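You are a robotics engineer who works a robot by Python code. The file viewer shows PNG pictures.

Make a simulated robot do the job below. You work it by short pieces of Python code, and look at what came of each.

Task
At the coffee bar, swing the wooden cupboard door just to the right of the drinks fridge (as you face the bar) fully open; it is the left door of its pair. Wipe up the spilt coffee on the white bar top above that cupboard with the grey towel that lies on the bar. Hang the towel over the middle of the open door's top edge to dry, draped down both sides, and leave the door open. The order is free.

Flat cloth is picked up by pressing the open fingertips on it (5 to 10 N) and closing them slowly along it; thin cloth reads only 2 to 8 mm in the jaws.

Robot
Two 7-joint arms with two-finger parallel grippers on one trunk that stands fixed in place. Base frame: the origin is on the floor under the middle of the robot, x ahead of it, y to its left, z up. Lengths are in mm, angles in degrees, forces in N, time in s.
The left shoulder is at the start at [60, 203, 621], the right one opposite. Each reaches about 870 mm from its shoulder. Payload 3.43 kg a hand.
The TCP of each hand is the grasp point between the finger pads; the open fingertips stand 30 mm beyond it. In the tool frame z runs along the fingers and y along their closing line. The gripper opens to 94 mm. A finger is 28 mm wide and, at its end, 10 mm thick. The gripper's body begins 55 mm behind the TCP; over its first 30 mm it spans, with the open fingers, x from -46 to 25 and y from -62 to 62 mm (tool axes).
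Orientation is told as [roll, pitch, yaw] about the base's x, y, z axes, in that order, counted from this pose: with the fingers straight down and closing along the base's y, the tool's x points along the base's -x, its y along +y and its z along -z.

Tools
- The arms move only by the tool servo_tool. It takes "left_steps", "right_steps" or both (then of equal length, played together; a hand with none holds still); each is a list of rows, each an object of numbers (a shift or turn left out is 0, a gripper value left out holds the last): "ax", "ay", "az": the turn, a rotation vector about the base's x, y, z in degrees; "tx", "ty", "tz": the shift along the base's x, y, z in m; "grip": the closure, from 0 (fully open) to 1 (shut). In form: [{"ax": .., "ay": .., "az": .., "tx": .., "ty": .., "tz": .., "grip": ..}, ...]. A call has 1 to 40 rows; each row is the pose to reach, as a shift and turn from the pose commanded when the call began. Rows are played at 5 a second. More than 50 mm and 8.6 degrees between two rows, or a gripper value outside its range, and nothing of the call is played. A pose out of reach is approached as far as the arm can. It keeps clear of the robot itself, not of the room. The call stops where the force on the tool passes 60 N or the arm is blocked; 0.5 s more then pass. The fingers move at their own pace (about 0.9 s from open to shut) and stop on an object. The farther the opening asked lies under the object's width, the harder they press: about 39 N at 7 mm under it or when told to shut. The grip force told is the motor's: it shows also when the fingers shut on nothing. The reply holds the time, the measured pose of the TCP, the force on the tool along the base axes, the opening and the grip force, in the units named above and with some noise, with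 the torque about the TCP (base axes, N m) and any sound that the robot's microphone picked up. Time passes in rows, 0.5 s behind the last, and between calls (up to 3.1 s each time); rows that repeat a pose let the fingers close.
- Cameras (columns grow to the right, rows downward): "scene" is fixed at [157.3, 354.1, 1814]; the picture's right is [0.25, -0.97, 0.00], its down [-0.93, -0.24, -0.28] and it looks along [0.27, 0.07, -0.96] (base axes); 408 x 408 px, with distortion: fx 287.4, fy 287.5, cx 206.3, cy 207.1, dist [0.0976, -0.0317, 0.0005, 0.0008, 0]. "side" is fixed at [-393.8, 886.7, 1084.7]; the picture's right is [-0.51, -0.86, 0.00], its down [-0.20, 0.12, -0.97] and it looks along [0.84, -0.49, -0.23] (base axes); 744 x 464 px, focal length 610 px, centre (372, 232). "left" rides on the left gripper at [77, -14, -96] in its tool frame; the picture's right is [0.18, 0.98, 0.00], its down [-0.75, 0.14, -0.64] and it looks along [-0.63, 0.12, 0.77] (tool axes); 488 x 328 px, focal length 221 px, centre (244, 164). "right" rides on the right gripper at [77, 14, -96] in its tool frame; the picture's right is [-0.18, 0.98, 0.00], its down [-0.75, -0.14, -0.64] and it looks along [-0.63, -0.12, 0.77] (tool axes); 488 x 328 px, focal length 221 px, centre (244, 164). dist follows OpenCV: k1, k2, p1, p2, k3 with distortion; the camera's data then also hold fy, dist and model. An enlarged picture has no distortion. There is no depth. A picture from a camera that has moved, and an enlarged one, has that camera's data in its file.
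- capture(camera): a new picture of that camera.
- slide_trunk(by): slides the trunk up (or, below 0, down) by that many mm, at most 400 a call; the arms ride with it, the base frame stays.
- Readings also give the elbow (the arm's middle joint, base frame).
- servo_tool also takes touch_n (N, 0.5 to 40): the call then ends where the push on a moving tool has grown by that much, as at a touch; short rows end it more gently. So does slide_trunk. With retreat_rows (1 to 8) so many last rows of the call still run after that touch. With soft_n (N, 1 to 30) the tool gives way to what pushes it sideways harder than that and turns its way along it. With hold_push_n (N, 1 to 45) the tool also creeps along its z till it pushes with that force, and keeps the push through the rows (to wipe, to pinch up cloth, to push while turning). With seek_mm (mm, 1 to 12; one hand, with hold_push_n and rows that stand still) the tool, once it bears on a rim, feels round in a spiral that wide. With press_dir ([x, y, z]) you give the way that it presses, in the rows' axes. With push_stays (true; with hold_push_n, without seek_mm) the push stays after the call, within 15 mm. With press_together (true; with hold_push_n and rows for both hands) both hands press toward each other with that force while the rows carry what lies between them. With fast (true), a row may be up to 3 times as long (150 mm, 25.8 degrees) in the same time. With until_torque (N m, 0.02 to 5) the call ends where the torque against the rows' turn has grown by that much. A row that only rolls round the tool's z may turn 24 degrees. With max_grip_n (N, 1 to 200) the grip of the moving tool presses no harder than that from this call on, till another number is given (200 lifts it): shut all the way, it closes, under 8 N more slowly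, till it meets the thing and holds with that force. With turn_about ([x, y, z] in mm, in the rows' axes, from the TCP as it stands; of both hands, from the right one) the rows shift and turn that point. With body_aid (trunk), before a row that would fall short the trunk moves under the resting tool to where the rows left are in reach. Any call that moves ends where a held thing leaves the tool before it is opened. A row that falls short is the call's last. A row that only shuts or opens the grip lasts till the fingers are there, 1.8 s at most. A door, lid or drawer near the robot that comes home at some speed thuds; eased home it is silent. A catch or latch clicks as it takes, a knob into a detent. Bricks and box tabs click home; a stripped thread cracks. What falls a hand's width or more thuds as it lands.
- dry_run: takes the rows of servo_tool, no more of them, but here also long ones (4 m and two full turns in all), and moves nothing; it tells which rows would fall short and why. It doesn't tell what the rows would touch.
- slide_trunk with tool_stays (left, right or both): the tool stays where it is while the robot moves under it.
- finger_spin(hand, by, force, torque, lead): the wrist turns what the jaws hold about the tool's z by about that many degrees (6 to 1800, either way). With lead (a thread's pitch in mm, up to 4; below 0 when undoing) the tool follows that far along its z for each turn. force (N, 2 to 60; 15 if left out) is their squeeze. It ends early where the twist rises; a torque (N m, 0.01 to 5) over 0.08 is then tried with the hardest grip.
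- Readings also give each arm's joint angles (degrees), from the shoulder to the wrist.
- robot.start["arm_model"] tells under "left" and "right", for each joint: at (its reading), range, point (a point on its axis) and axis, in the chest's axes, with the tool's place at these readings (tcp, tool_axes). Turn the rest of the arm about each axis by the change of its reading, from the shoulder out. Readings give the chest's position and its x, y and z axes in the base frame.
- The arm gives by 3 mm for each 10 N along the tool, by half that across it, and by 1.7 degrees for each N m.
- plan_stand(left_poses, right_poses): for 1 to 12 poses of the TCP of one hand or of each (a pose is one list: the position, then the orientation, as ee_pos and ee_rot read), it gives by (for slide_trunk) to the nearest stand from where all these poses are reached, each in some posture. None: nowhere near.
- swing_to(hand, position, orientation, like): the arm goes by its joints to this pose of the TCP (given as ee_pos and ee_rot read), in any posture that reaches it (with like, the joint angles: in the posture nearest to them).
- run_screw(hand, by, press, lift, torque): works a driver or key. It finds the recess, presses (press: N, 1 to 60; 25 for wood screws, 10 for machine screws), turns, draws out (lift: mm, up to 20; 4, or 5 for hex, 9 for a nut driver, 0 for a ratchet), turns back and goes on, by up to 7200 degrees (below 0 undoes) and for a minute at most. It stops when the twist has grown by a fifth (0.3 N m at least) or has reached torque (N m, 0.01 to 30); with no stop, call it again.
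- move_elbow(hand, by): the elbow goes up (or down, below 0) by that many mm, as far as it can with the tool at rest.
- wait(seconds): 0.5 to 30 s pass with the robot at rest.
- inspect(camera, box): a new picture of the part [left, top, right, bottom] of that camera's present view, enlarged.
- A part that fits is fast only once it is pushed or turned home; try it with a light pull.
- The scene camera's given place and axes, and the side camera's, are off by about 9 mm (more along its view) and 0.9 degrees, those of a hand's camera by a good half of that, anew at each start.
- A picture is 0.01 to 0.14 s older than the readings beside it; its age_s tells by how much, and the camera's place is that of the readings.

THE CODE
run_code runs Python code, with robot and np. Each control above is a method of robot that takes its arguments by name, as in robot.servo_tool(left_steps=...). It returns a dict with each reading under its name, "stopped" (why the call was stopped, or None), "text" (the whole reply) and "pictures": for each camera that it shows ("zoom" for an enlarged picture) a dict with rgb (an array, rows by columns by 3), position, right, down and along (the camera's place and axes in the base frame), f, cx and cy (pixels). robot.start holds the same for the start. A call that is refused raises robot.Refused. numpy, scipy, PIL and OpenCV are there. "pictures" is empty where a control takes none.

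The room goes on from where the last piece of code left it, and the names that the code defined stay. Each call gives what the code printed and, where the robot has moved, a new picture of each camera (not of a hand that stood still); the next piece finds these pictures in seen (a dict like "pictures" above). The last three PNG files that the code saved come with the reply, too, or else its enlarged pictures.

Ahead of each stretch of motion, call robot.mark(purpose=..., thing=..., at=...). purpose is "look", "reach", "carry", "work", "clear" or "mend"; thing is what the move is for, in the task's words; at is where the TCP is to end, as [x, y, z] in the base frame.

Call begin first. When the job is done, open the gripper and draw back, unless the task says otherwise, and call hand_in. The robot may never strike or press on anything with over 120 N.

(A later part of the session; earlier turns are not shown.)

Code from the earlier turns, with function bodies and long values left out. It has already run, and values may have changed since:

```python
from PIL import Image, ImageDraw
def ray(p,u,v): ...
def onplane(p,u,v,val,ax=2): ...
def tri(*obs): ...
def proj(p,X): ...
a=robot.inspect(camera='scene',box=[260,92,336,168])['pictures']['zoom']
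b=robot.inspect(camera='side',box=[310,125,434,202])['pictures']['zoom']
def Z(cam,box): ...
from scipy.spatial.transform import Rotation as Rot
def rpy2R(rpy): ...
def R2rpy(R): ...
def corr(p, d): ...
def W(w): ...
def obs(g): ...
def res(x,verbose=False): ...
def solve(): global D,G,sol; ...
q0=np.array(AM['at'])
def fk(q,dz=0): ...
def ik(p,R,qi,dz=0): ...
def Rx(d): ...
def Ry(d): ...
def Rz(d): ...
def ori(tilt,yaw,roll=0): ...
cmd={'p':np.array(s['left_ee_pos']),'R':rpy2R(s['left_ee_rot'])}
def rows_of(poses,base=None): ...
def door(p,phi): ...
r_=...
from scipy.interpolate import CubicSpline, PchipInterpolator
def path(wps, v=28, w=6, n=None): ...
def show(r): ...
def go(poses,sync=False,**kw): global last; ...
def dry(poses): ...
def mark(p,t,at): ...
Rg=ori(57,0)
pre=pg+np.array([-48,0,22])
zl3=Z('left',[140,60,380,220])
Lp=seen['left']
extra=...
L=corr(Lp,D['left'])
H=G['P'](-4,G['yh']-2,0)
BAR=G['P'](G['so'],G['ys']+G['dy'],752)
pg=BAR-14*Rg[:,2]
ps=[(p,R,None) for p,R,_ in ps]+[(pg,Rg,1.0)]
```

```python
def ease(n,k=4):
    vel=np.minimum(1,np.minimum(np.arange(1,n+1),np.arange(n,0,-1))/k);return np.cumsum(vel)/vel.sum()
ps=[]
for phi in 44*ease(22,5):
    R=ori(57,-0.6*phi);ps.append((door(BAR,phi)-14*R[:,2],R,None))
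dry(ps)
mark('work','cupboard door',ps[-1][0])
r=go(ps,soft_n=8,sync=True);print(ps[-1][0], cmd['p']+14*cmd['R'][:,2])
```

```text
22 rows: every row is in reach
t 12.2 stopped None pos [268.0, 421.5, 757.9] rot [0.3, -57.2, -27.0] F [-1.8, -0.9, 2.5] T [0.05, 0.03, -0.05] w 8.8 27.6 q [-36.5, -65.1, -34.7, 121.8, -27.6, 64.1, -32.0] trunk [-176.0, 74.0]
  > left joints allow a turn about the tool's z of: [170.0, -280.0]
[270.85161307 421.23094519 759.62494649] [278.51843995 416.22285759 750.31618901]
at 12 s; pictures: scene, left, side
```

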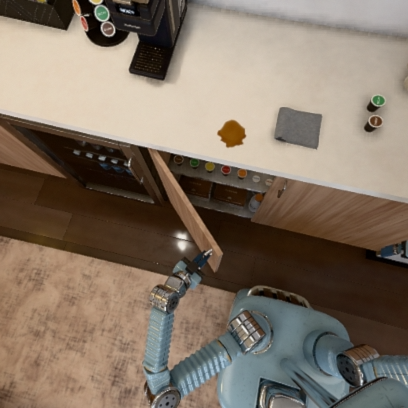

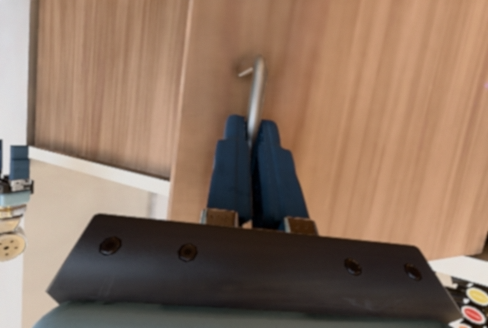

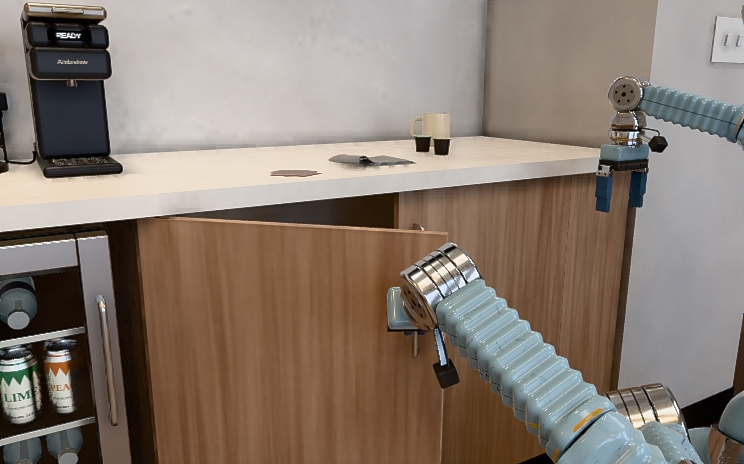

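```python
import itertools
def dp(phi,r,n,z): return door(G['P'](n,G['yh']-r,z),phi)
def boxpts(x,y,z,k=4): return np.array(list(itertools.product(np.linspace(*x,k),np.linspace(*y,k),np.linspace(*z,k))))
def handpts(g):
    h=47*(1-g);F=[]
    for sg in(1,-1): F+=[boxpts((-13,13),(sg*h,sg*(h+10)),(5,30)),boxpts((-15,15),(sg*h,sg*(h+16)),(-55,5))]
    return dict(fing=np.vstack(F),body=boxpts((-46,25),(-62,62),(-110,-55),7),cam=boxpts((68,104),(-34,2),(-125,-89)),wrist=boxpts((-45,45),(-45,45),(-245,-110),5))
def sdbox(X,lo,hi):
    d=np.maximum(np.array(lo)-X,X-np.array(hi));return (np.linalg.norm(np.maximum(d,0),axis=1)+np.minimum(d.max(1),0)).min()
def clear(p,R,g,phi):
    o={}
    for k,X in handpts(g).items():
        X=X@R.T+p;Xd=(X-H)@Rz(phi-G['psi']).T
        o[k]=(round(sdbox(Xd,[-4,-494,130],[15,2,875])),round(sdbox(X,[596,-2000,877],[1300,2000,914])))
    return o
def report(ps,phis):
    g=cmd['g']
    for P,phi in zip(ps,np.broadcast_to(phis,len(ps))):
        g=P[2] if P[2] is not None else g;print(np.round(P[0]),round(g,2),clear(P[0],P[1],g,phi))
PHI=44.3
cmd['g']=0.62
over=[(cmd['p'],cmd['R'],0.62)]+path([(dp(PHI,465,88,785),ori(52,-25),.62),(dp(PHI,458,70,895),ori(32,-8),.7),(dp(PHI,440,0,935),ori(20,12),1),(dp(PHI,425,-55,912),ori(16,28)),(dp(PHI,420,-52,868),ori(16,36))],v=24,w=5.5)
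cmd['g']=1.0
report(over,PHI);dry(over)
def pushpose(phi,r=420):
    R=ori(np.interp(phi,[44,85,110,135],[16,38,52,66]),np.interp(phi,[44,85,110],[36,68,70]))
    p=dp(phi,r,-18,np.interp(phi,[44,85],[868,858]))
    nrm=Rz(-phi)@[-1,0,0];X=handpts(1)['fing']@R.T;X=X[X[:,2]+p[2]<875]
    return p-nrm*(X@nrm).max(),R,None
phis=43+(82-43)*ease(20,4);push=[pushpose(f) for f in phis];report(push,phis)
dry(over[::2]+push[::2]+[pushpose(f) for f in range(85,131,5)])
```

```text
[268. 422. 758.] 0.62 {'fing': (4, 312), 'body': (52, 323), 'cam': (143, 446), 'wrist': (99, 369)}
[261. 427. 761.] 0.62 {'fing': (13, 318), 'body': (61, 329), 'cam': (152, 451), 'wrist': (107, 375)}
[248. 439. 768.] 0.62 {'fing': (30, 328), 'body': (76, 340), 'cam': (169, 462), 'wrist': (121, 386)}
[235. 450. 780.] 0.62 {'fing': (48, 337), 'body': (88, 350), 'cam': (186, 471), 'wrist': (133, 396)}
[234. 451. 797.] 0.62 {'fing': (49, 334), 'body': (84, 348), 'cam': (185, 469), 'wrist': (130, 394)}
[237. 450. 820.] 0.63 {'fing': (47, 328), 'body': (76, 344), 'cam': (180, 465), 'wrist': (127, 388)}
[240. 449. 845.] 0.65 {'fing': (44, 323), 'body': (74, 339), 'cam': (172, 460), 'wrist': (130, 382)}
[244. 447. 870.] 0.67 {'fing': (40, 319), 'body': (81, 335), 'cam': (163, 456), 'wrist': (138, 377)}
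[250. 445. 890.] 0.69 {'fing': (36, 315), 'body': (89, 331), 'cam': (158, 450), 'wrist': (146, 373)}
[257. 441. 903.] 0.73 {'fing': (31, 311), 'body': (93, 327), 'cam': (152, 443), 'wrist': (150, 367)}
[269. 435. 915.] 0.81 {'fing': (28, 302), 'body': (95, 318), 'cam': (145, 431), 'wrist': (152, 357)}
[284. 426. 926.] 0.9 {'fing': (28, 287), 'body': (97, 300), 'cam': (138, 413), 'wrist': (152, 339)}
[301. 416. 933.] 0.97 {'fing': (26, 270), 'body': (101, 278), 'cam': (133, 393), 'wrist': (152, 319)}
[317. 407. 935.] 1.0 {'fing': (27, 255), 'body': (103, 257), 'cam': (129, 373), 'wrist': (152, 299)}
[336. 396. 931.] 1.0 {'fing': (24, 236), 'body': (101, 231), 'cam': (122, 347), 'wrist': (148, 274)}
[355. 386. 923.] 1.0 {'fing': (22, 218), 'body': (94, 205), 'cam': (113, 320), 'wrist': (141, 248)}
[365. 381. 912.] 1.0 {'fing': (26, 208), 'body': (83, 188), 'cam': (104, 302), 'wrist': (131, 231)}
[366. 382. 895.] 1.0 {'fing': (20, 208), 'body': (66, 179), 'cam': (88, 292), 'wrist': (113, 219)}
[366. 384. 877.] 1.0 {'fing': (16, 208), 'body': (48, 173), 'cam': (71, 286), 'wrist': (96, 210)}
[366. 386. 868.] 1.0 {'fing': (14, 208), 'body': (39, 171), 'cam': (63, 284), 'wrist': (86, 206)}
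20 rows: every row is in reach
[359. 394. 868.] 1.0 {'fing': (-1, 215), 'body': (39, 179), 'cam': (61, 291), 'wrist': (86, 213)}
[352. 399. 868.] 1.0 {'fing': (-1, 222), 'body': (39, 185), 'cam': (60, 297), 'wrist': (86, 220)}
[342. 408. 867.] 1.0 {'fing': (-1, 232), 'body': (37, 195), 'cam': (59, 306), 'wrist': (84, 230)}
[329. 420. 867.] 1.0 {'fing': (-1, 245), 'body': (36, 208), 'cam': (58, 317), 'wrist': (82, 243)}
[318. 432. 866.] 1.0 {'fing': (-1, 256), 'body': (35, 220), 'cam': (58, 327), 'wrist': (80, 255)}
[307. 444. 866.] 1.0 {'fing': (-1, 267), 'body': (33, 230), 'cam': (59, 335), 'wrist': (78, 266)}
[297. 456. 865.] 1.0 {'fing': (-1, 277), 'body': (32, 241), 'cam': (61, 344), 'wrist': (76, 276)}
[287. 468. 865.] 1.0 {'fing': (-1, 287), 'body': (30, 251), 'cam': (63, 351), 'wrist': (75, 287)}
[277. 481. 864.] 1.0 {'fing': (-1, 297), 'body': (29, 260), 'cam': (67, 359), 'wrist': (73, 296)}
[268. 495. 863.] 1.0 {'fing': (-1, 306), 'body': (27, 270), 'cam': (71, 365), 'wrist': (73, 306)}
[260. 508. 863.] 1.0 {'fing': (-1, 314), 'body': (25, 278), 'cam': (75, 371), 'wrist': (73, 314)}
[252. 523. 862.] 1.0 {'fing': (-1, 322), 'body': (24, 286), 'cam': (80, 377), 'wrist': (74, 322)}
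[245. 536. 862.] 1.0 {'fing': (-1, 330), 'body': (22, 293), 'cam': (86, 381), 'wrist': (76, 329)}
[238. 550. 861.] 1.0 {'fing': (-1, 336), 'body': (22, 300), 'cam': (92, 385), 'wrist': (79, 336)}
[232. 565. 861.] 1.0 {'fing': (-1, 343), 'body': (24, 306), 'cam': (98, 388), 'wrist': (81, 342)}
[226. 579. 860.] 1.0 {'fing': (-1, 349), 'body': (28, 312), 'cam': (104, 391), 'wrist': (85, 347)}
[221. 594. 860.] 1.0 {'fing': (-1, 354), 'body': (31, 317), 'cam': (110, 393), 'wrist': (88, 352)}
[218. 606. 859.] 1.0 {'fing': (-1, 358), 'body': (34, 320), 'cam': (115, 394), 'wrist': (91, 355)}
[216. 613. 859.] 1.0 {'fing': (-1, 360), 'body': (35, 323), 'cam': (117, 395), 'wrist': (92, 357)}
[214. 617. 859.] 1.0 {'fing': (-1, 361), 'body': (36, 324), 'cam': (119, 395), 'wrist': (93, 358)}
30 rows: left hand would fall short: row 30 (row 30: the arm is stretched; short by 26.0 mm and 2.0 degrees; the last pose is in reach with the trunk moved by 50.0 mm; with body_aid the robot looks for a place from which the rows are in reach)
at 12 s; pictures: scene, side
```

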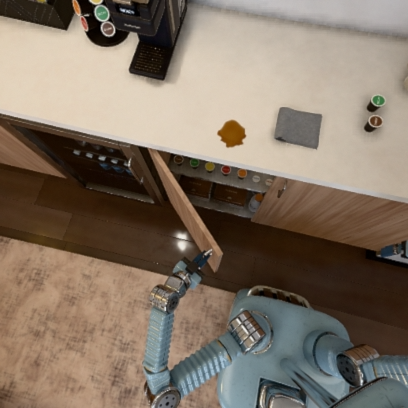

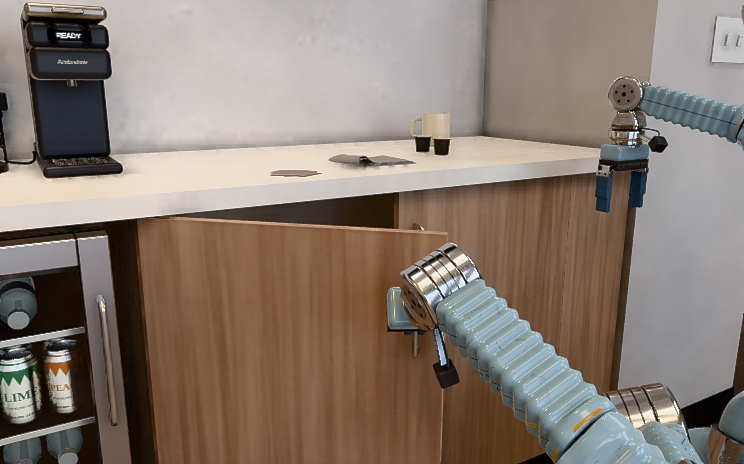

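```python
mark('clear','handle of the cupboard door',over[4][0])
r=go(over[:1])
```

```text
t 12.8 stopped None pos [267.9, 421.7, 757.4] rot [0.3, -57.1, -26.9] F [0.5, 0.2, 0.4] T [0.04, 0.0, 0.01] w 36.2 0.1 q [-36.5, -65.2, -34.7, 121.8, -27.6, 64.2, -32.0] trunk [-176.0, 74.0]
  > left joints allow a turn about the tool's z of: [170.0, -280.0]
at 13 s; pictures: scene, left, side
```

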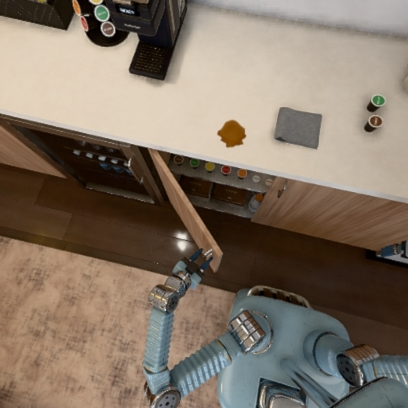

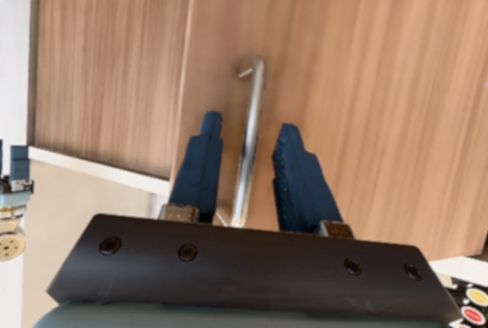

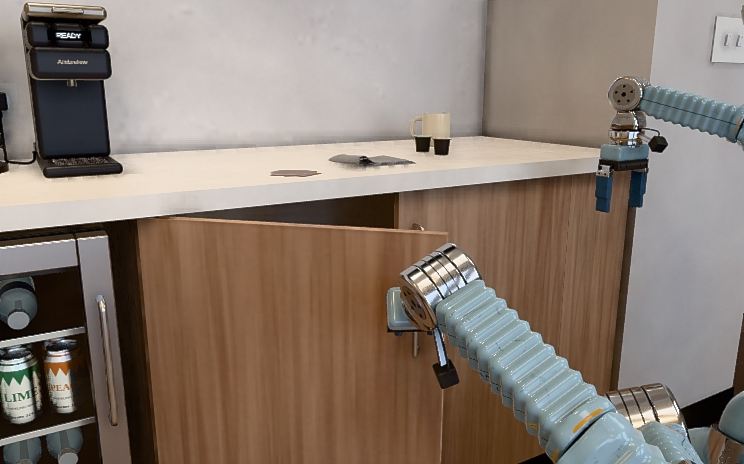

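```python
mark('reach','inner face of the cupboard door',over[-1][0])
r=go(over[1:])
if not r['stopped'] and np.linalg.norm(r['left_ft_force'])<4:
    mark('work','cupboard door',push[-1][0])
    p0=((cmd['p']+push[0][0])/2,cmd['R'],None)
    r=go([p0]+push)
```

```text
t 16.9 stopped None pos [366.3, 386.6, 870.7] rot [0.3, -15.9, 36.2] F [0.2, 0.4, -0.7] T [0.01, 0.01, -0.03] w 0.0 25.9 q [-10.4, -12.7, -5.7, 86.5, -31.4, 93.2, 33.2] trunk [-176.0, 74.0]
  > left joints allow a turn about the tool's z of: [210.0, -140.0]
t 21.5 stopped None pos [215.1, 615.9, 857.3] rot [0.0, -36.0, 65.9] F [0.4, -0.3, 0.0] T [0.01, 0.01, 0.0] w 0.0 25.4 q [-0.4, -29.7, -24.9, 92.7, -50.9, 73.2, 33.5] trunk [-176.0, 74.0]
  > left joints allow a turn about the tool's z of: [210.0, -200.0]
at 21 s; pictures: scene, left, side
```

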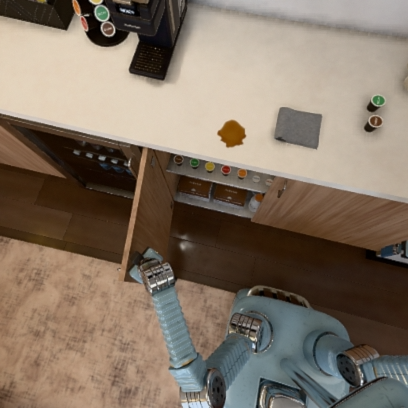

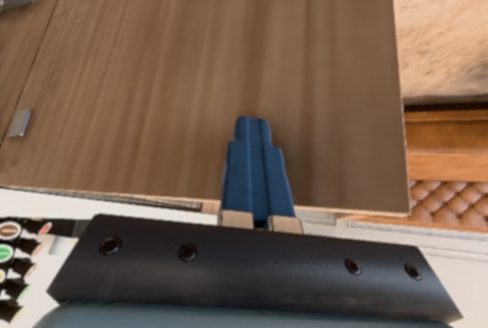

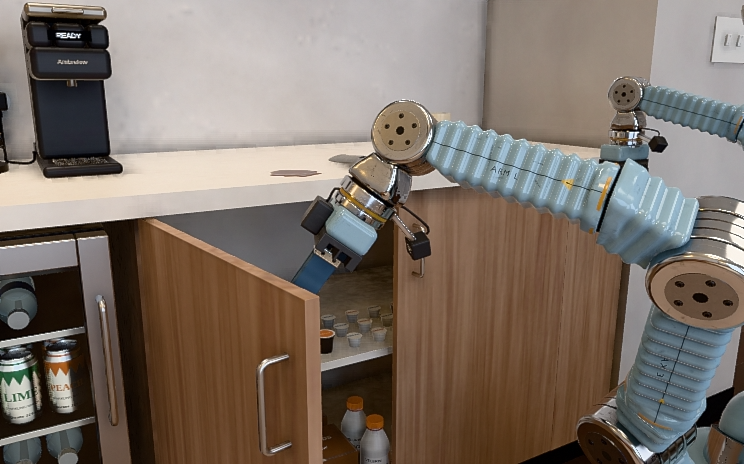

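```python
phis=np.arange(83,121,1.0);ps=[pushpose(f) for f in phis]
mark('work','cupboard door',pushpose(105)[0])
r=go(ps,touch_n=7)
i=np.argmin([np.linalg.norm(P[0]-r['left_ee_pos']) for P in ps]);print('phi about',phis[i])
```

```text
t 27.5 stopped stopped in row 19 (left hand): the force on the tool changed by as much as was asked; the commanded pose now lies on the row's line, as far along as the tool got pos [204.5, 744.0, 859.1] rot [0.1, -46.0, 69.2] F [0.5, 0.6, -0.3] T [0.02, 0.02, -0.01] w 0.0 24.7 q [-9.2, -21.2, -49.9, 78.9, -48.0, 55.6, 23.1] trunk [-177.0, 73.0]
  > left joints allow a turn about the tool's z of: [200.0, -160.0]
  > stopped in row 19 (left hand): the force on the tool changed by as much as was asked; the commanded pose now lies on the row's line, as far along as the tool got
phi about 100.0
at 27 s; pictures: scene, left, side
```

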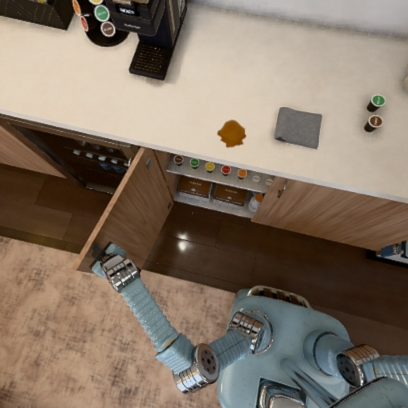

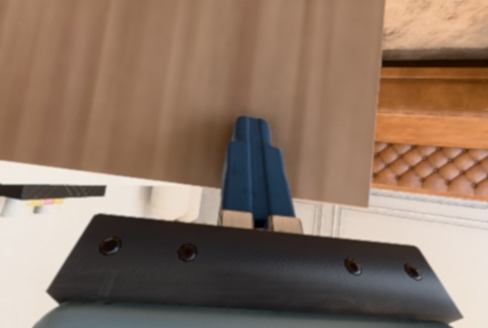

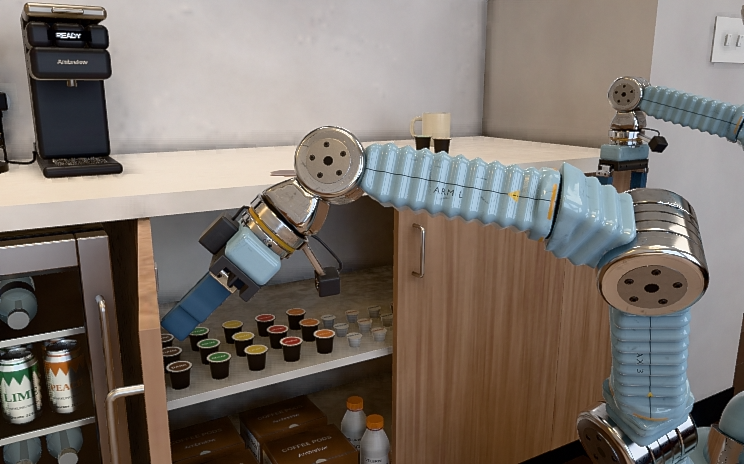

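```python
zd1=Z('side',[60,205,284,345]);zd2=Z('scene',[50,135,190,275])
zd3=Z('side',[110,290,234,367])
for p,cam in((zd1,'side'),(zd2,'scene')):
    q=corr(p,D[cam])
    for phi in(99,100,101): print(cam,phi,[proj(q,dp(phi,rr,n,874.5)).round() for rr in(495,40) for n in(0,-18)])
```

```text
side 99 [array([282., 412.]), array([355., 402.]), array([248.,  56.]), array([290.,  53.])]
side 100 [array([247., 416.]), array([320., 407.]), array([247.,  56.]), array([288.,  53.])]
side 101 [array([211., 421.]), array([285., 412.]), array([245.,  56.]), array([287.,  53.])]
scene 99 [array([ 69., 383.]), array([ 83., 389.]), array([256.,  38.]), array([269.,  43.])]
scene 100 [array([ 62., 380.]), array([ 76., 386.]), array([255.,  38.]), array([268.,  43.])]
scene 101 [array([ 55., 376.]), array([ 69., 383.]), array([255.,  37.]), array([268.,  43.])]
at 27 s; pictures: 076_zoom.png, 077_zoom.png, 078_zoom.png
```

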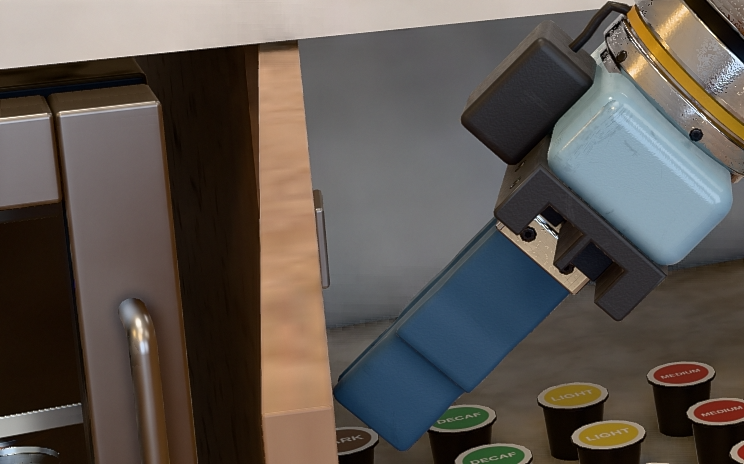

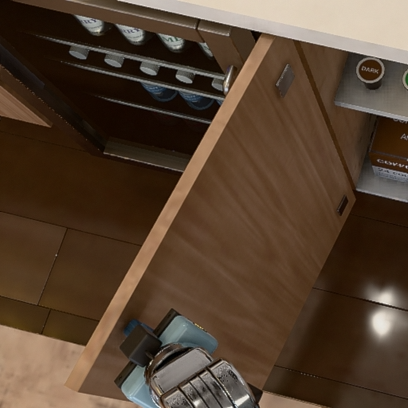

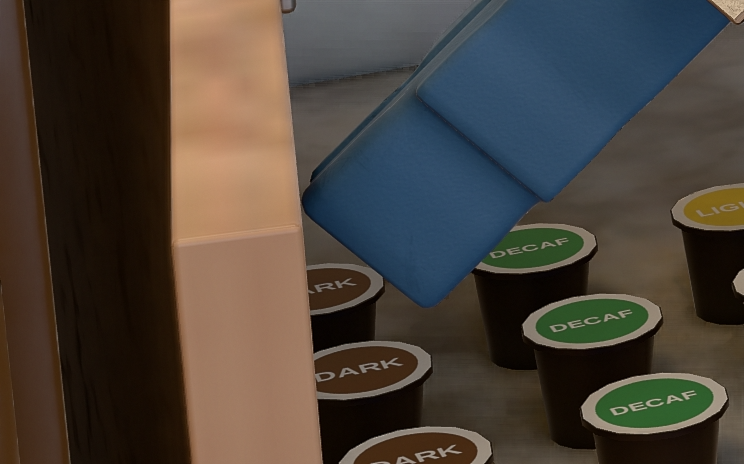

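```python
A=corr(a,D['scene'])
for n,uv,h in [('near right',(307,308),1),('near right top',(297,295),6),('far right',(330,122),6),('far left',(107,82),14),('near left',(80,245),14)]: print(n,onplane(A,*uv,G['zt']+h).round(0))
Rt=ori(50,0)
def tcp_for(corner,R): return np.array(corner,float)-30*R[:,2]-13*R[:,0]
hov=tcp_for([745,172,962],Rt);print(hov)
mark('reach','grey towel',tcp_for([760,172,919],Rt))
r=robot.slide_trunk(by=72);show(r)
cmd['p']=np.array(r['left_ee_pos']);cmd['R']=rpy2R(r['left_ee_rot'])
ps=path([([300,560,960],ori(42,52),1),([520,300,1000],ori(45,15),.6),(hov,Rt,0.5)],v=36,w=6)
report(ps[::3],100);dry(ps)
for x in(755,765,775): print(x,robot.dry_run(left_steps=rows_of(ps[::2]+[(tcp_for([x,172,940],Rt),Rt),(tcp_for([x,172,916],Rt),Rt)]))['text'])
if 'every row' in robot.dry_run(left_steps=rows_of(ps))['text']:
    r=go(ps)
    zt1=Z('left',[130,0,450,150]);zt2=Z('left',[300,0,440,94]);zt3=Z('left',[150,0,290,94])
```

```text
near right [704. 125. 915.]
near right top [709. 134. 920.]
far right [838. 131. 920.]
far left [827. 277. 928.]
near left [706. 273. 928.]
[730.37490563 172.         991.24220605]
t 28.9 stopped None pos [203.3, 744.9, 929.3] rot [0.1, -46.2, 69.3] F [0.1, -0.8, -0.5] T [-0.06, -0.03, 0.01] w 0.0 25.2 q [-8.9, -21.4, -49.8, 79.3, -48.1, 55.3, 23.1] trunk [-249.0, 1.0]
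[208. 734. 931.] 1.0 {'fing': (37, 368), 'body': (114, 345), 'cam': (165, 398), 'wrist': (171, 385)}
[247. 651. 945.] 1.0 {'fing': (103, 326), 'body': (172, 313), 'cam': (238, 375), 'wrist': (229, 358)}
[299. 562. 960.] 1.0 {'fing': (180, 273), 'body': (230, 276), 'cam': (310, 344), 'wrist': (288, 327)}
[358. 476. 975.] 0.93 {'fing': (254, 212), 'body': (289, 240), 'cam': (374, 310), 'wrist': (345, 296)}
[424. 394. 990.] 0.77 {'fing': (322, 150), 'body': (348, 208), 'cam': (428, 270), 'wrist': (401, 266)}
[497. 320. 999.] 0.63 {'fing': (379, 95), 'body': (398, 171), 'cam': (471, 219), 'wrist': (444, 228)}
[ 576.  258. 1000.] 0.56 {'fing': (427, 55), 'body': (434, 124), 'cam': (503, 158), 'wrist': (474, 177)}
[666. 203. 996.] 0.51 {'fing': (477, 53), 'body': (465, 100), 'cam': (526, 90), 'wrist': (495, 128)}
[730. 172. 991.] 0.5 {'fing': (514, 48), 'body': (492, 93), 'cam': (540, 55), 'wrist': (511, 113)}
25 rows: left hand would fall short: row 25 (row 25: the arm is stretched; short by 11.0 mm and 0.0 degrees; no clear posture reaches the last pose from here; it does with the tool turned by [14.0, -21.0, 16.0] degrees about the base axes; with body_aid the robot looks for a place from which the rows are in reach)
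755 left hand would fall short: row 13 (row 13: the arm is stretched; short by 11.0 mm and 1.0 degrees; another posture of the arm reaches the last pose; with body_aid the robot looks for a place from which the rows are in reach)
765 left hand would fall short: row 13, 14 (row 13: the arm is stretched; short by 11.0 mm and 1.0 degrees; another posture of the arm reaches the last pose; with body_aid the robot looks for a place from which the rows are in reach)
775 left hand would fall short: row 13, 14 (row 13: the arm is stretched; short by 11.0 mm and 1.0 degrees; another posture of the arm reaches the last pose; with body_aid the robot looks for a place from which the rows are in reach)
at 29 s; pictures: scene, right, left, side
```

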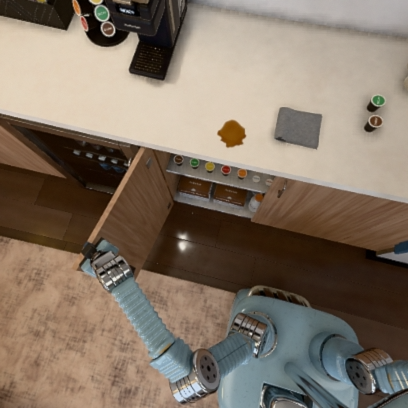

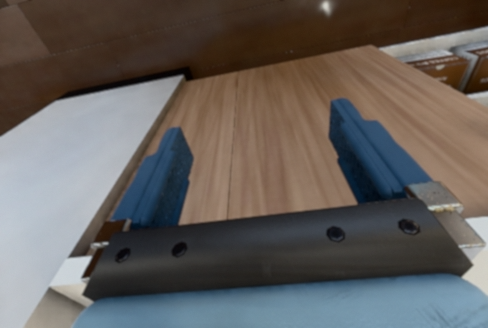

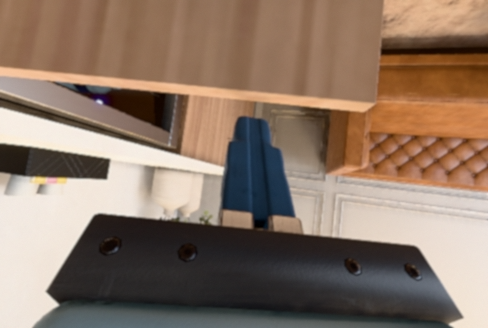

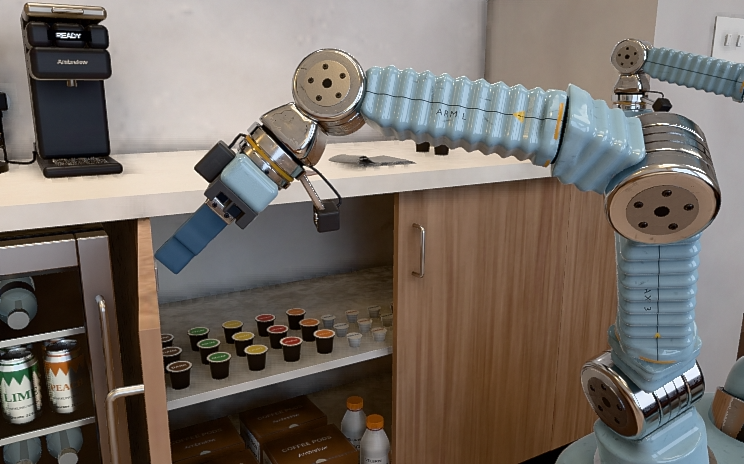

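```python
zk=Z('side',[140,140,370,283]);K=corr(zk,D['side'])
im=Image.fromarray(zk['rgb']);dr=ImageDraw.Draw(im)
for X in [(13,10,30),(-13,10,30),(77,-14,-96)]+list(itertools.product((68,104),(-16,),(-125,-89))):
    u,v=proj(K,cmd['p']+cmd['R']@np.array(X));dr.ellipse([u-2,v-2,u+2,v+2],fill='red')
im.save('k.png')
for tl in (50,52,54):
  R=ori(tl,0)
  for x in(760,770):
    print(tl,x,ik(tcp_for([x,172,918],R),R,q0,72)[0].round(),robot.dry_run(left_steps=rows_of(ps[:20:2]+[(tcp_for([690,172,955],R),R),(tcp_for([x,172,932],R),R),(tcp_for([x,172,916],R),R)]))['text'])
```

```text
50 760 [-18.  42.  -4.  31. -26.  61.  10.] every row is in reach
50 770 [-17.  49.  -4.  19. -24.  67.   7.] left hand would fall short: row 12 (row 12: the arm is stretched; short by 6.0 mm and 0.0 degrees; another posture of the arm reaches the last pose; with body_aid the robot looks for a place from which the rows are in reach)
52 760 [-19.  39.  -4.  39. -28.  56.  12.] every row is in reach
52 770 [-18.  43.  -4.  31. -26.  59.  10.] every row is in reach
54 760 [-19.  37.  -5.  44. -29.  51.  14.] every row is in reach
54 770 [-18.  40.  -4.  38. -28.  53.  13.] every row is in reach
at 29 s; pictures: scene, side, k.png
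```

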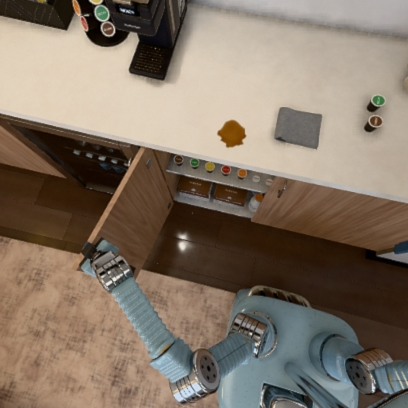

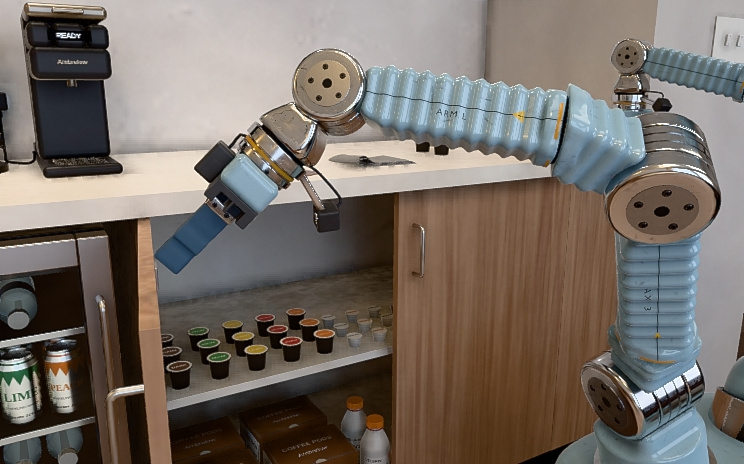

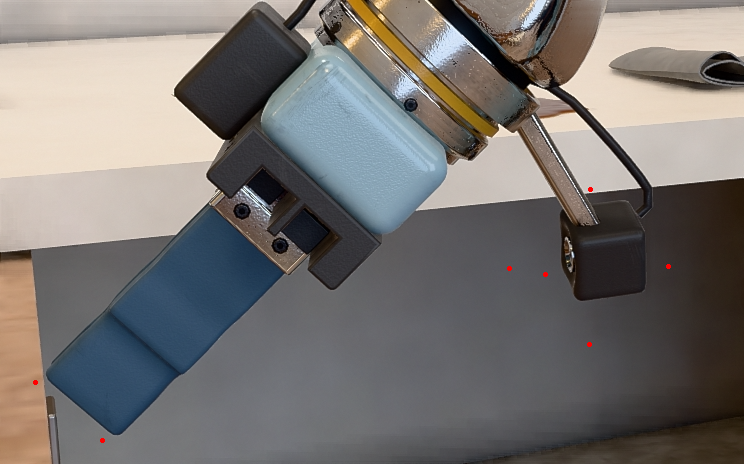

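```python
Rt=ori(51.5,0);hov=tcp_for([700,175,955],Rt)
ps=path([([300,560,958],ori(44,52),1),([510,310,990],ori(47,16),.6),(hov,Rt,0.5)],v=36,w=6)
t_=robot.dry_run(left_steps=rows_of(ps))['text'];print(t_)
if 'every row' in t_:
    r=go(ps)
    zt1=Z('left',[150,10,450,150]);zt2=Z('left',[320,50,430,124]);zt3=Z('left',[180,30,290,104])
```

```text
every row is in reach
t 34.7 stopped None pos [683.2, 173.1, 985.3] rot [-0.1, -51.4, 0.2] F [2.2, -0.7, 0.1] T [0.02, 0.03, 0.0] w 47.0 0.0 q [-18.3, 25.4, 4.1, 55.5, -37.7, 56.5, 20.4] trunk [-249.0, 1.0]
  > left joints allow a turn about the tool's z of: [200.0, -160.0]
at 35 s; pictures: scene, left, side, 096_zoom.png, 097_zoom.png, 098_zoom.png
```

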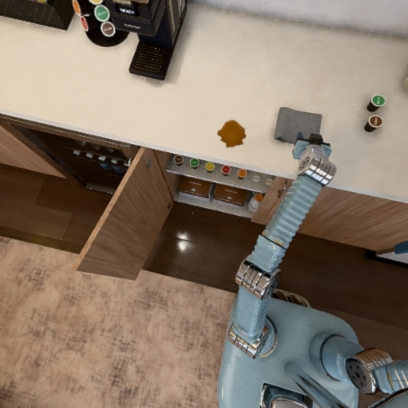

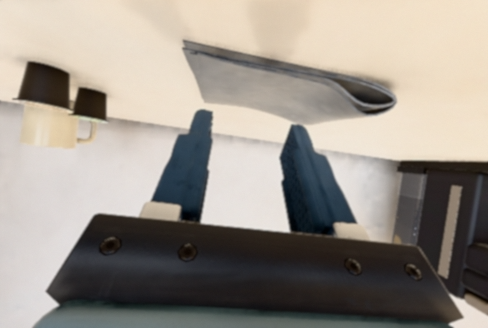

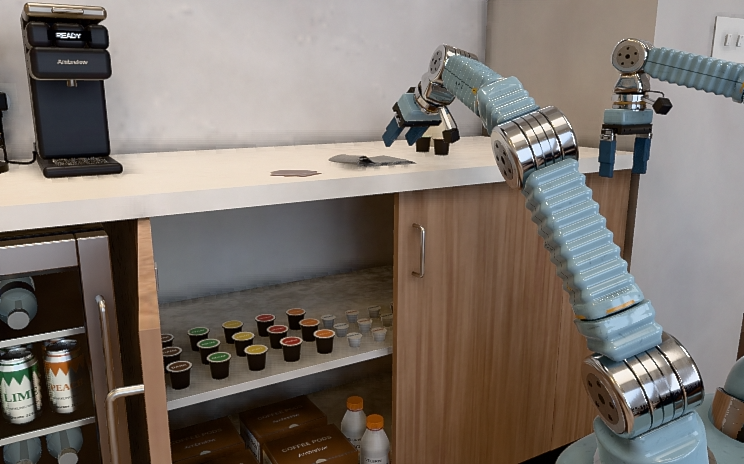

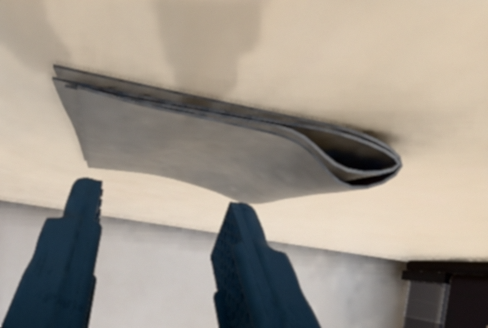

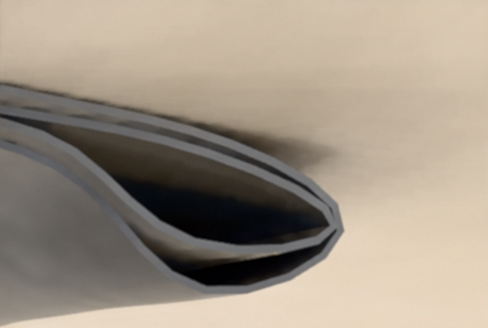

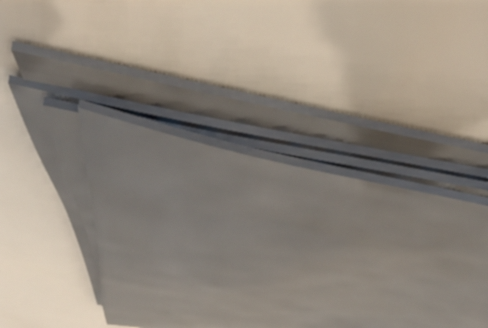

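```python
ps=path([(tcp_for([750,173,944],Rt),Rt),(tcp_for([765,173,931],Rt),Rt)],v=16)
r=go(ps)
ps=[(tcp_for([765,173,z],Rt),Rt,None) for z in np.arange(929,910,-2.0)]
r=go(ps,touch_n=4)
print('corner',cmd['p']+30*cmd['R'][:,2]+13*cmd['R'][:,0])
z1=Z('side',[310,115,434,192])
```

```text
t 37.3 stopped None pos [748.0, 171.9, 960.7] rot [-0.1, -51.4, 0.2] F [-0.2, -0.1, -0.1] T [0.0, 0.06, 0.02] w 47.0 0.1 q [-15.7, 40.2, 5.0, 34.3, -35.0, 60.3, 13.4] trunk [-249.0, 1.0]
  > left joints allow a turn about the tool's z of: [190.0, -170.0]
t 39.5 stopped stopped in row 9 (left hand): the force on the tool changed by as much as was asked; the commanded pose now lies on the row's line, as far along as the tool got pos [749.0, 171.0, 949.4] rot [-0.2, -51.5, 0.3] F [-0.3, 0.1, 2.2] T [-0.06, -0.02, -0.03] w 47.0 0.4 q [-15.3, 38.6, 4.6, 39.3, -35.2, 57.1, 15.1] trunk [-248.0, 2.0]
  > left joints allow a turn about the tool's z of: [190.0, -170.0]
  > stopped in row 9 (left hand): the force on the tool changed by as much as was asked; the commanded pose now lies on the row's line, as far along as the tool got
corner [764.3857488  170.97583935 920.55076864]
at 39 s; pictures: scene, left, side, 102_zoom.png
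```

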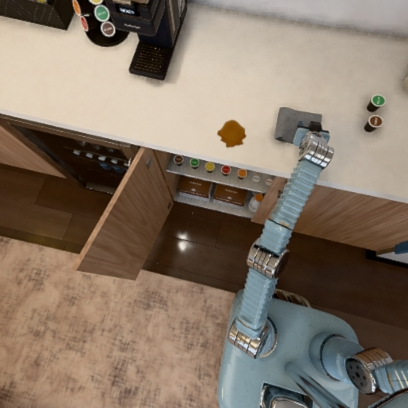

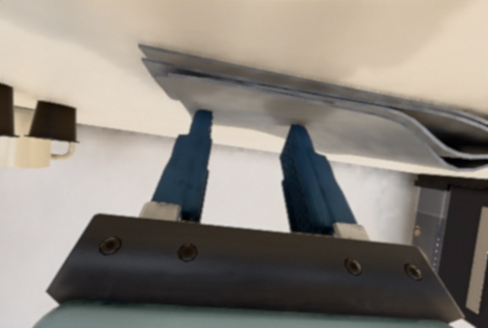

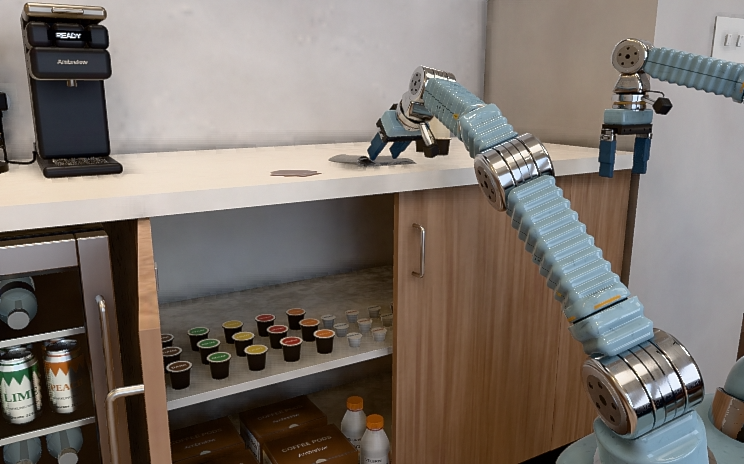

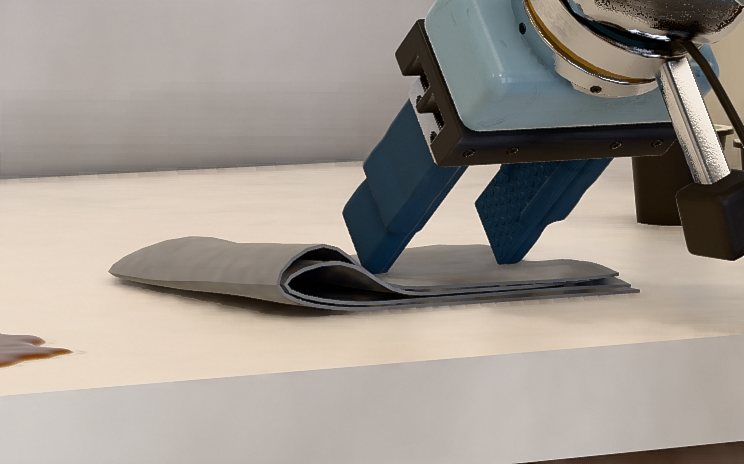

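```python
p_,R_=cmd['p'],cmd['R']
ps=[(p_,R_,0.5)]*3+[(p_,R_,g) for g in np.linspace(.55,1,10)]+[(p_,R_,1.0)]*2
r=go(ps,hold_push_n=6,press_dir=[0,0,-1],max_grip_n=200,sync=True)
print('corner',cmd['p']+30*cmd['R'][:,2]+13*cmd['R'][:,0])
z1=Z('side',[310,115,434,192]);z2=Z('left',[130,20,430,210]);z3=Z('scene',[260,92,336,168])
```

```text
t 42.8 stopped None pos [749.0, 170.5, 949.5] rot [-0.6, -51.7, 0.4] F [-0.6, 0.0, 5.6] T [0.01, -0.08, 0.01] w 0.0 30.7 q [-15.2, 38.2, 4.5, 40.3, -35.1, 56.4, 15.4] trunk [-248.0, 2.0]
  > left joints allow a turn about the tool's z of: [190.0, -170.0]
corner [764.48668864 170.29395806 920.70555572]
at 43 s; pictures: scene, left, side, 105_zoom.png, 106_zoom.png, 107_zoom.png
```

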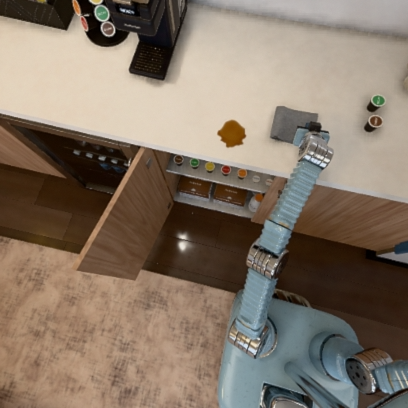

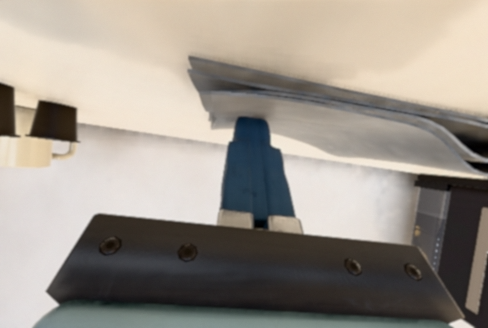

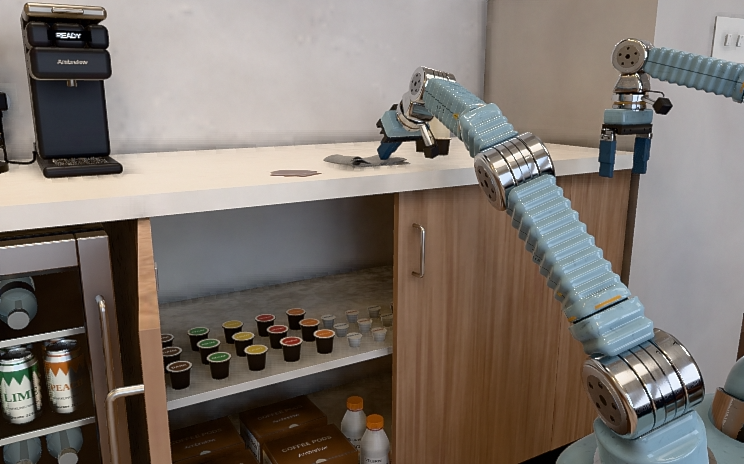

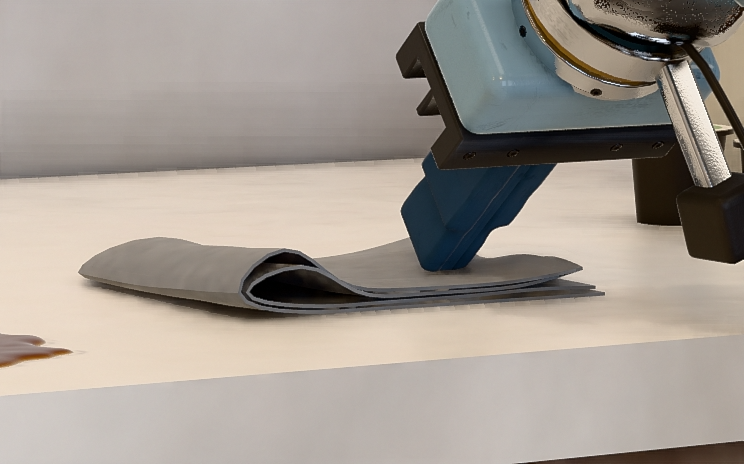

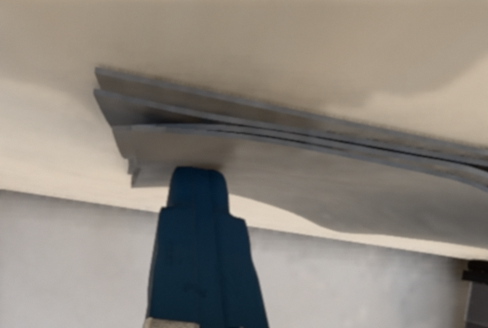

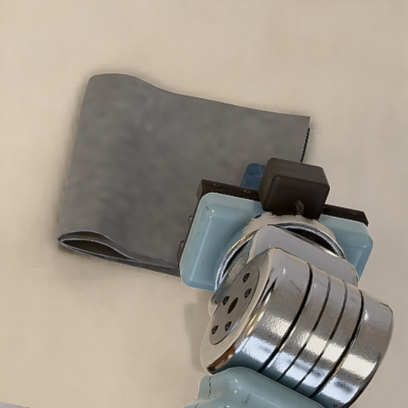

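```python
S3=corr(z3,D['scene']);S1=corr(z1,D['side'])
print('near tip',tri((S3,58,238),(S1,241,290)),'far tip',tri((S3,89,78),(S1,79,272)))
for uv in[(58,238),(72,160),(89,78)]:print(onplane(S3,*uv,925).round(1))
L2=corr(zt2,D['left']);print('near tip before',tri((L2,343,230),(corr(a,D['scene']),80,245),(corr(b,D['side']),276,222)))
print('top before',onplane(L2,225,292,706,0),'foot',onplane(L2,10,140,706,0))
yc=240
mark('mend','grey towel',tcp_for([763,yc,921],Rt))
ps=path([(tcp_for([761,173,934],Rt),Rt,.95),(tcp_for([759,200,944],Rt),Rt,.55),(tcp_for([761,yc,940],Rt),Rt,.2)],v=14)
dry(ps);r=go(ps)
print('corner',np.array(r['left_ee_pos'])+30*cmd['R'][:,2]+13*cmd['R'][:,0])
z1=Z('side',[300,115,424,192]);z2=Z('left',[130,20,430,210])
```

```text
near tip (array([709.3, 286.3, 924.8]), [0.5, 0.5]) far tip (array([834.3, 287.4, 918.1]), [1.2, 1.2])
[709.5 286.7 925. ]
[767.  288.5 925. ]
[829.9 289.  925. ]
near tip before (array([707.6, 272.6, 927.8]), [1.9, 1.2, 1.1])
top before [706.         252.1438487  943.02180011] foot [706.         214.54724732 926.43707227]
8 rows: every row is in reach
t 44.9 stopped None pos [746.3, 241.6, 964.9] rot [0.5, -51.5, -0.2] F [1.5, -0.1, -0.2] T [0.0, -0.01, -0.02] w 75.2 0.1 q [-8.7, 38.3, 7.1, 32.4, -30.7, 60.9, 5.3] trunk [-248.0, 2.0]
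  > left joints allow a turn about the tool's z of: [180.0, -170.0]
corner [761.68555443 241.6        936.05065486]
at 45 s; pictures: scene, left, side, 111_zoom.png, 112_zoom.png
```

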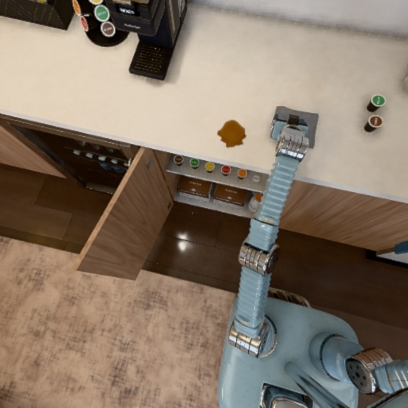

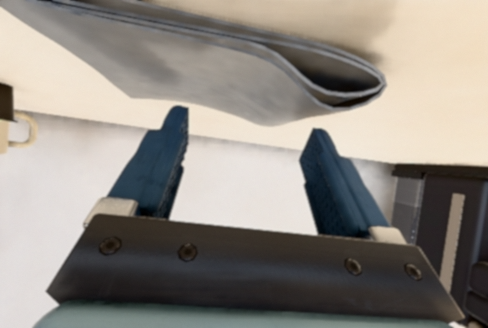

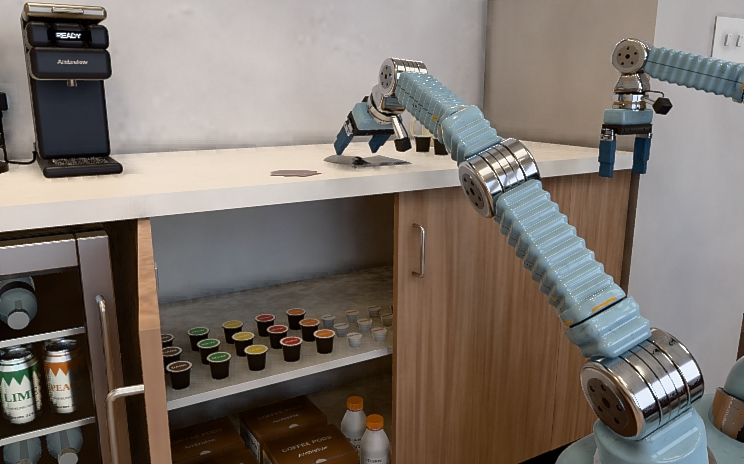

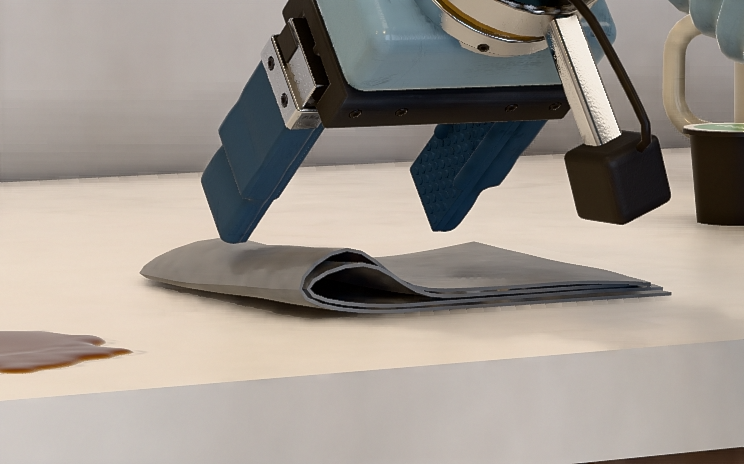

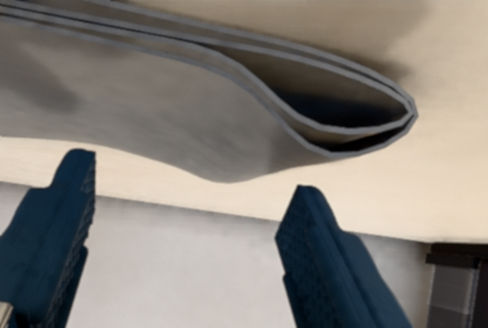

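```python
ps=[(tcp_for([763,240,z],Rt),Rt,None) for z in np.arange(936,908,-2.5)]
r=go(ps,touch_n=4)
print('corner',cmd['p']+30*cmd['R'][:,2]+13*cmd['R'][:,0])
z1=Z('side',[300,115,424,192]);z2=Z('left',[130,20,430,210])
```

```text
t 47.1 stopped stopped in row 9 (left hand): the force on the tool changed by as much as was asked; the commanded pose now lies on the row's line, as far along as the tool got pos [748.3, 241.5, 949.1] rot [0.8, -51.6, -0.4] F [0.7, 0.5, 1.7] T [0.1, -0.02, -0.03] w 75.5 0.3 q [-8.0, 35.7, 6.4, 40.1, -31.1, 56.0, 7.5] trunk [-248.0, 2.0]
  > left joints allow a turn about the tool's z of: [180.0, -170.0]
  > stopped in row 9 (left hand): the force on the tool changed by as much as was asked; the commanded pose now lies on the row's line, as far along as the tool got
corner [763.73613894 241.81110929 920.27936806]
at 47 s; pictures: scene, left, side, 115_zoom.png, 116_zoom.png
```

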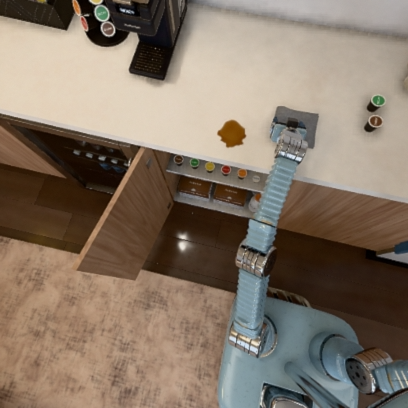

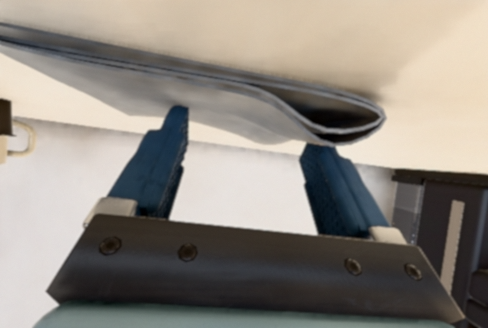

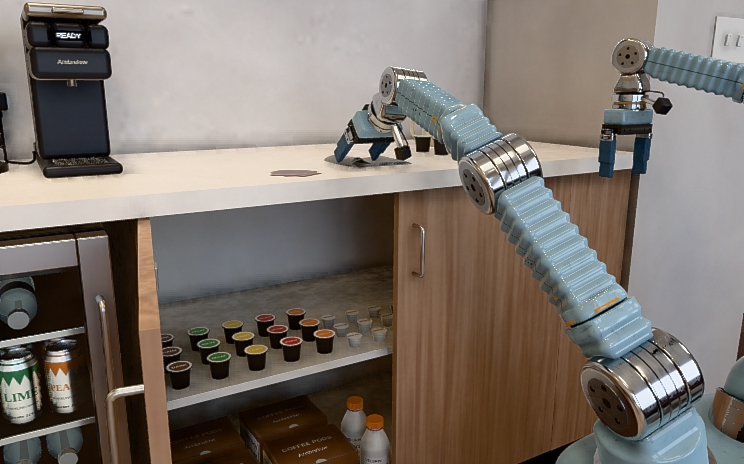

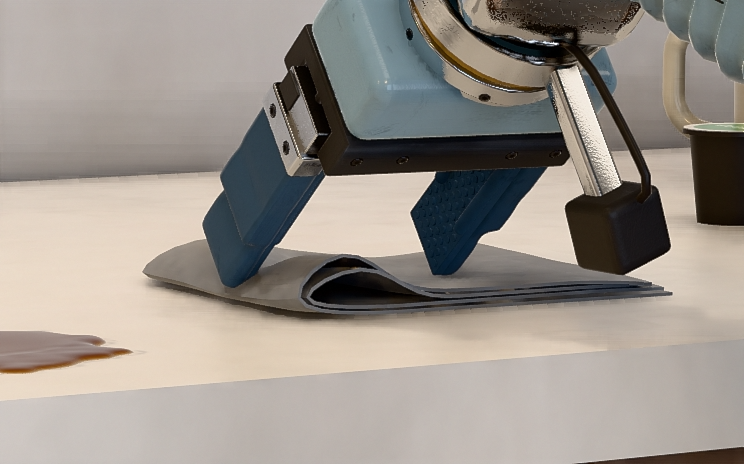

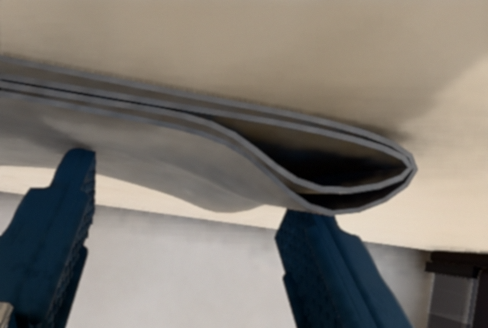

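```python
p_,R_=cmd['p'],cmd['R']
ps=[(p_,R_,0.2)]*3+[(p_+[0,47*(g-.2),0],R_,g) for g in np.linspace(.25,.5,6)]
r=go(ps,hold_push_n=7,press_dir=[0,0,-1],sync=True)
print('corner',cmd['p']+30*cmd['R'][:,2]+13*cmd['R'][:,0])
z1=Z('side',[300,115,424,192]);z2=Z('left',[60,10,400,210])
```

```text
t 49.4 stopped None pos [746.2, 254.0, 948.1] rot [0.0, -51.6, -0.1] F [-0.3, -0.4, 6.6] T [0.07, -0.14, -0.02] w 45.8 0.0 q [-6.2, 35.4, 7.1, 40.1, -29.8, 55.8, 5.8] trunk [-248.0, 2.0]
  > left joints allow a turn about the tool's z of: [180.0, -180.0]
corner [761.63585907 253.97305932 919.27755165]
at 50 s; pictures: scene, left, side, 119_zoom.png, 120_zoom.png
```

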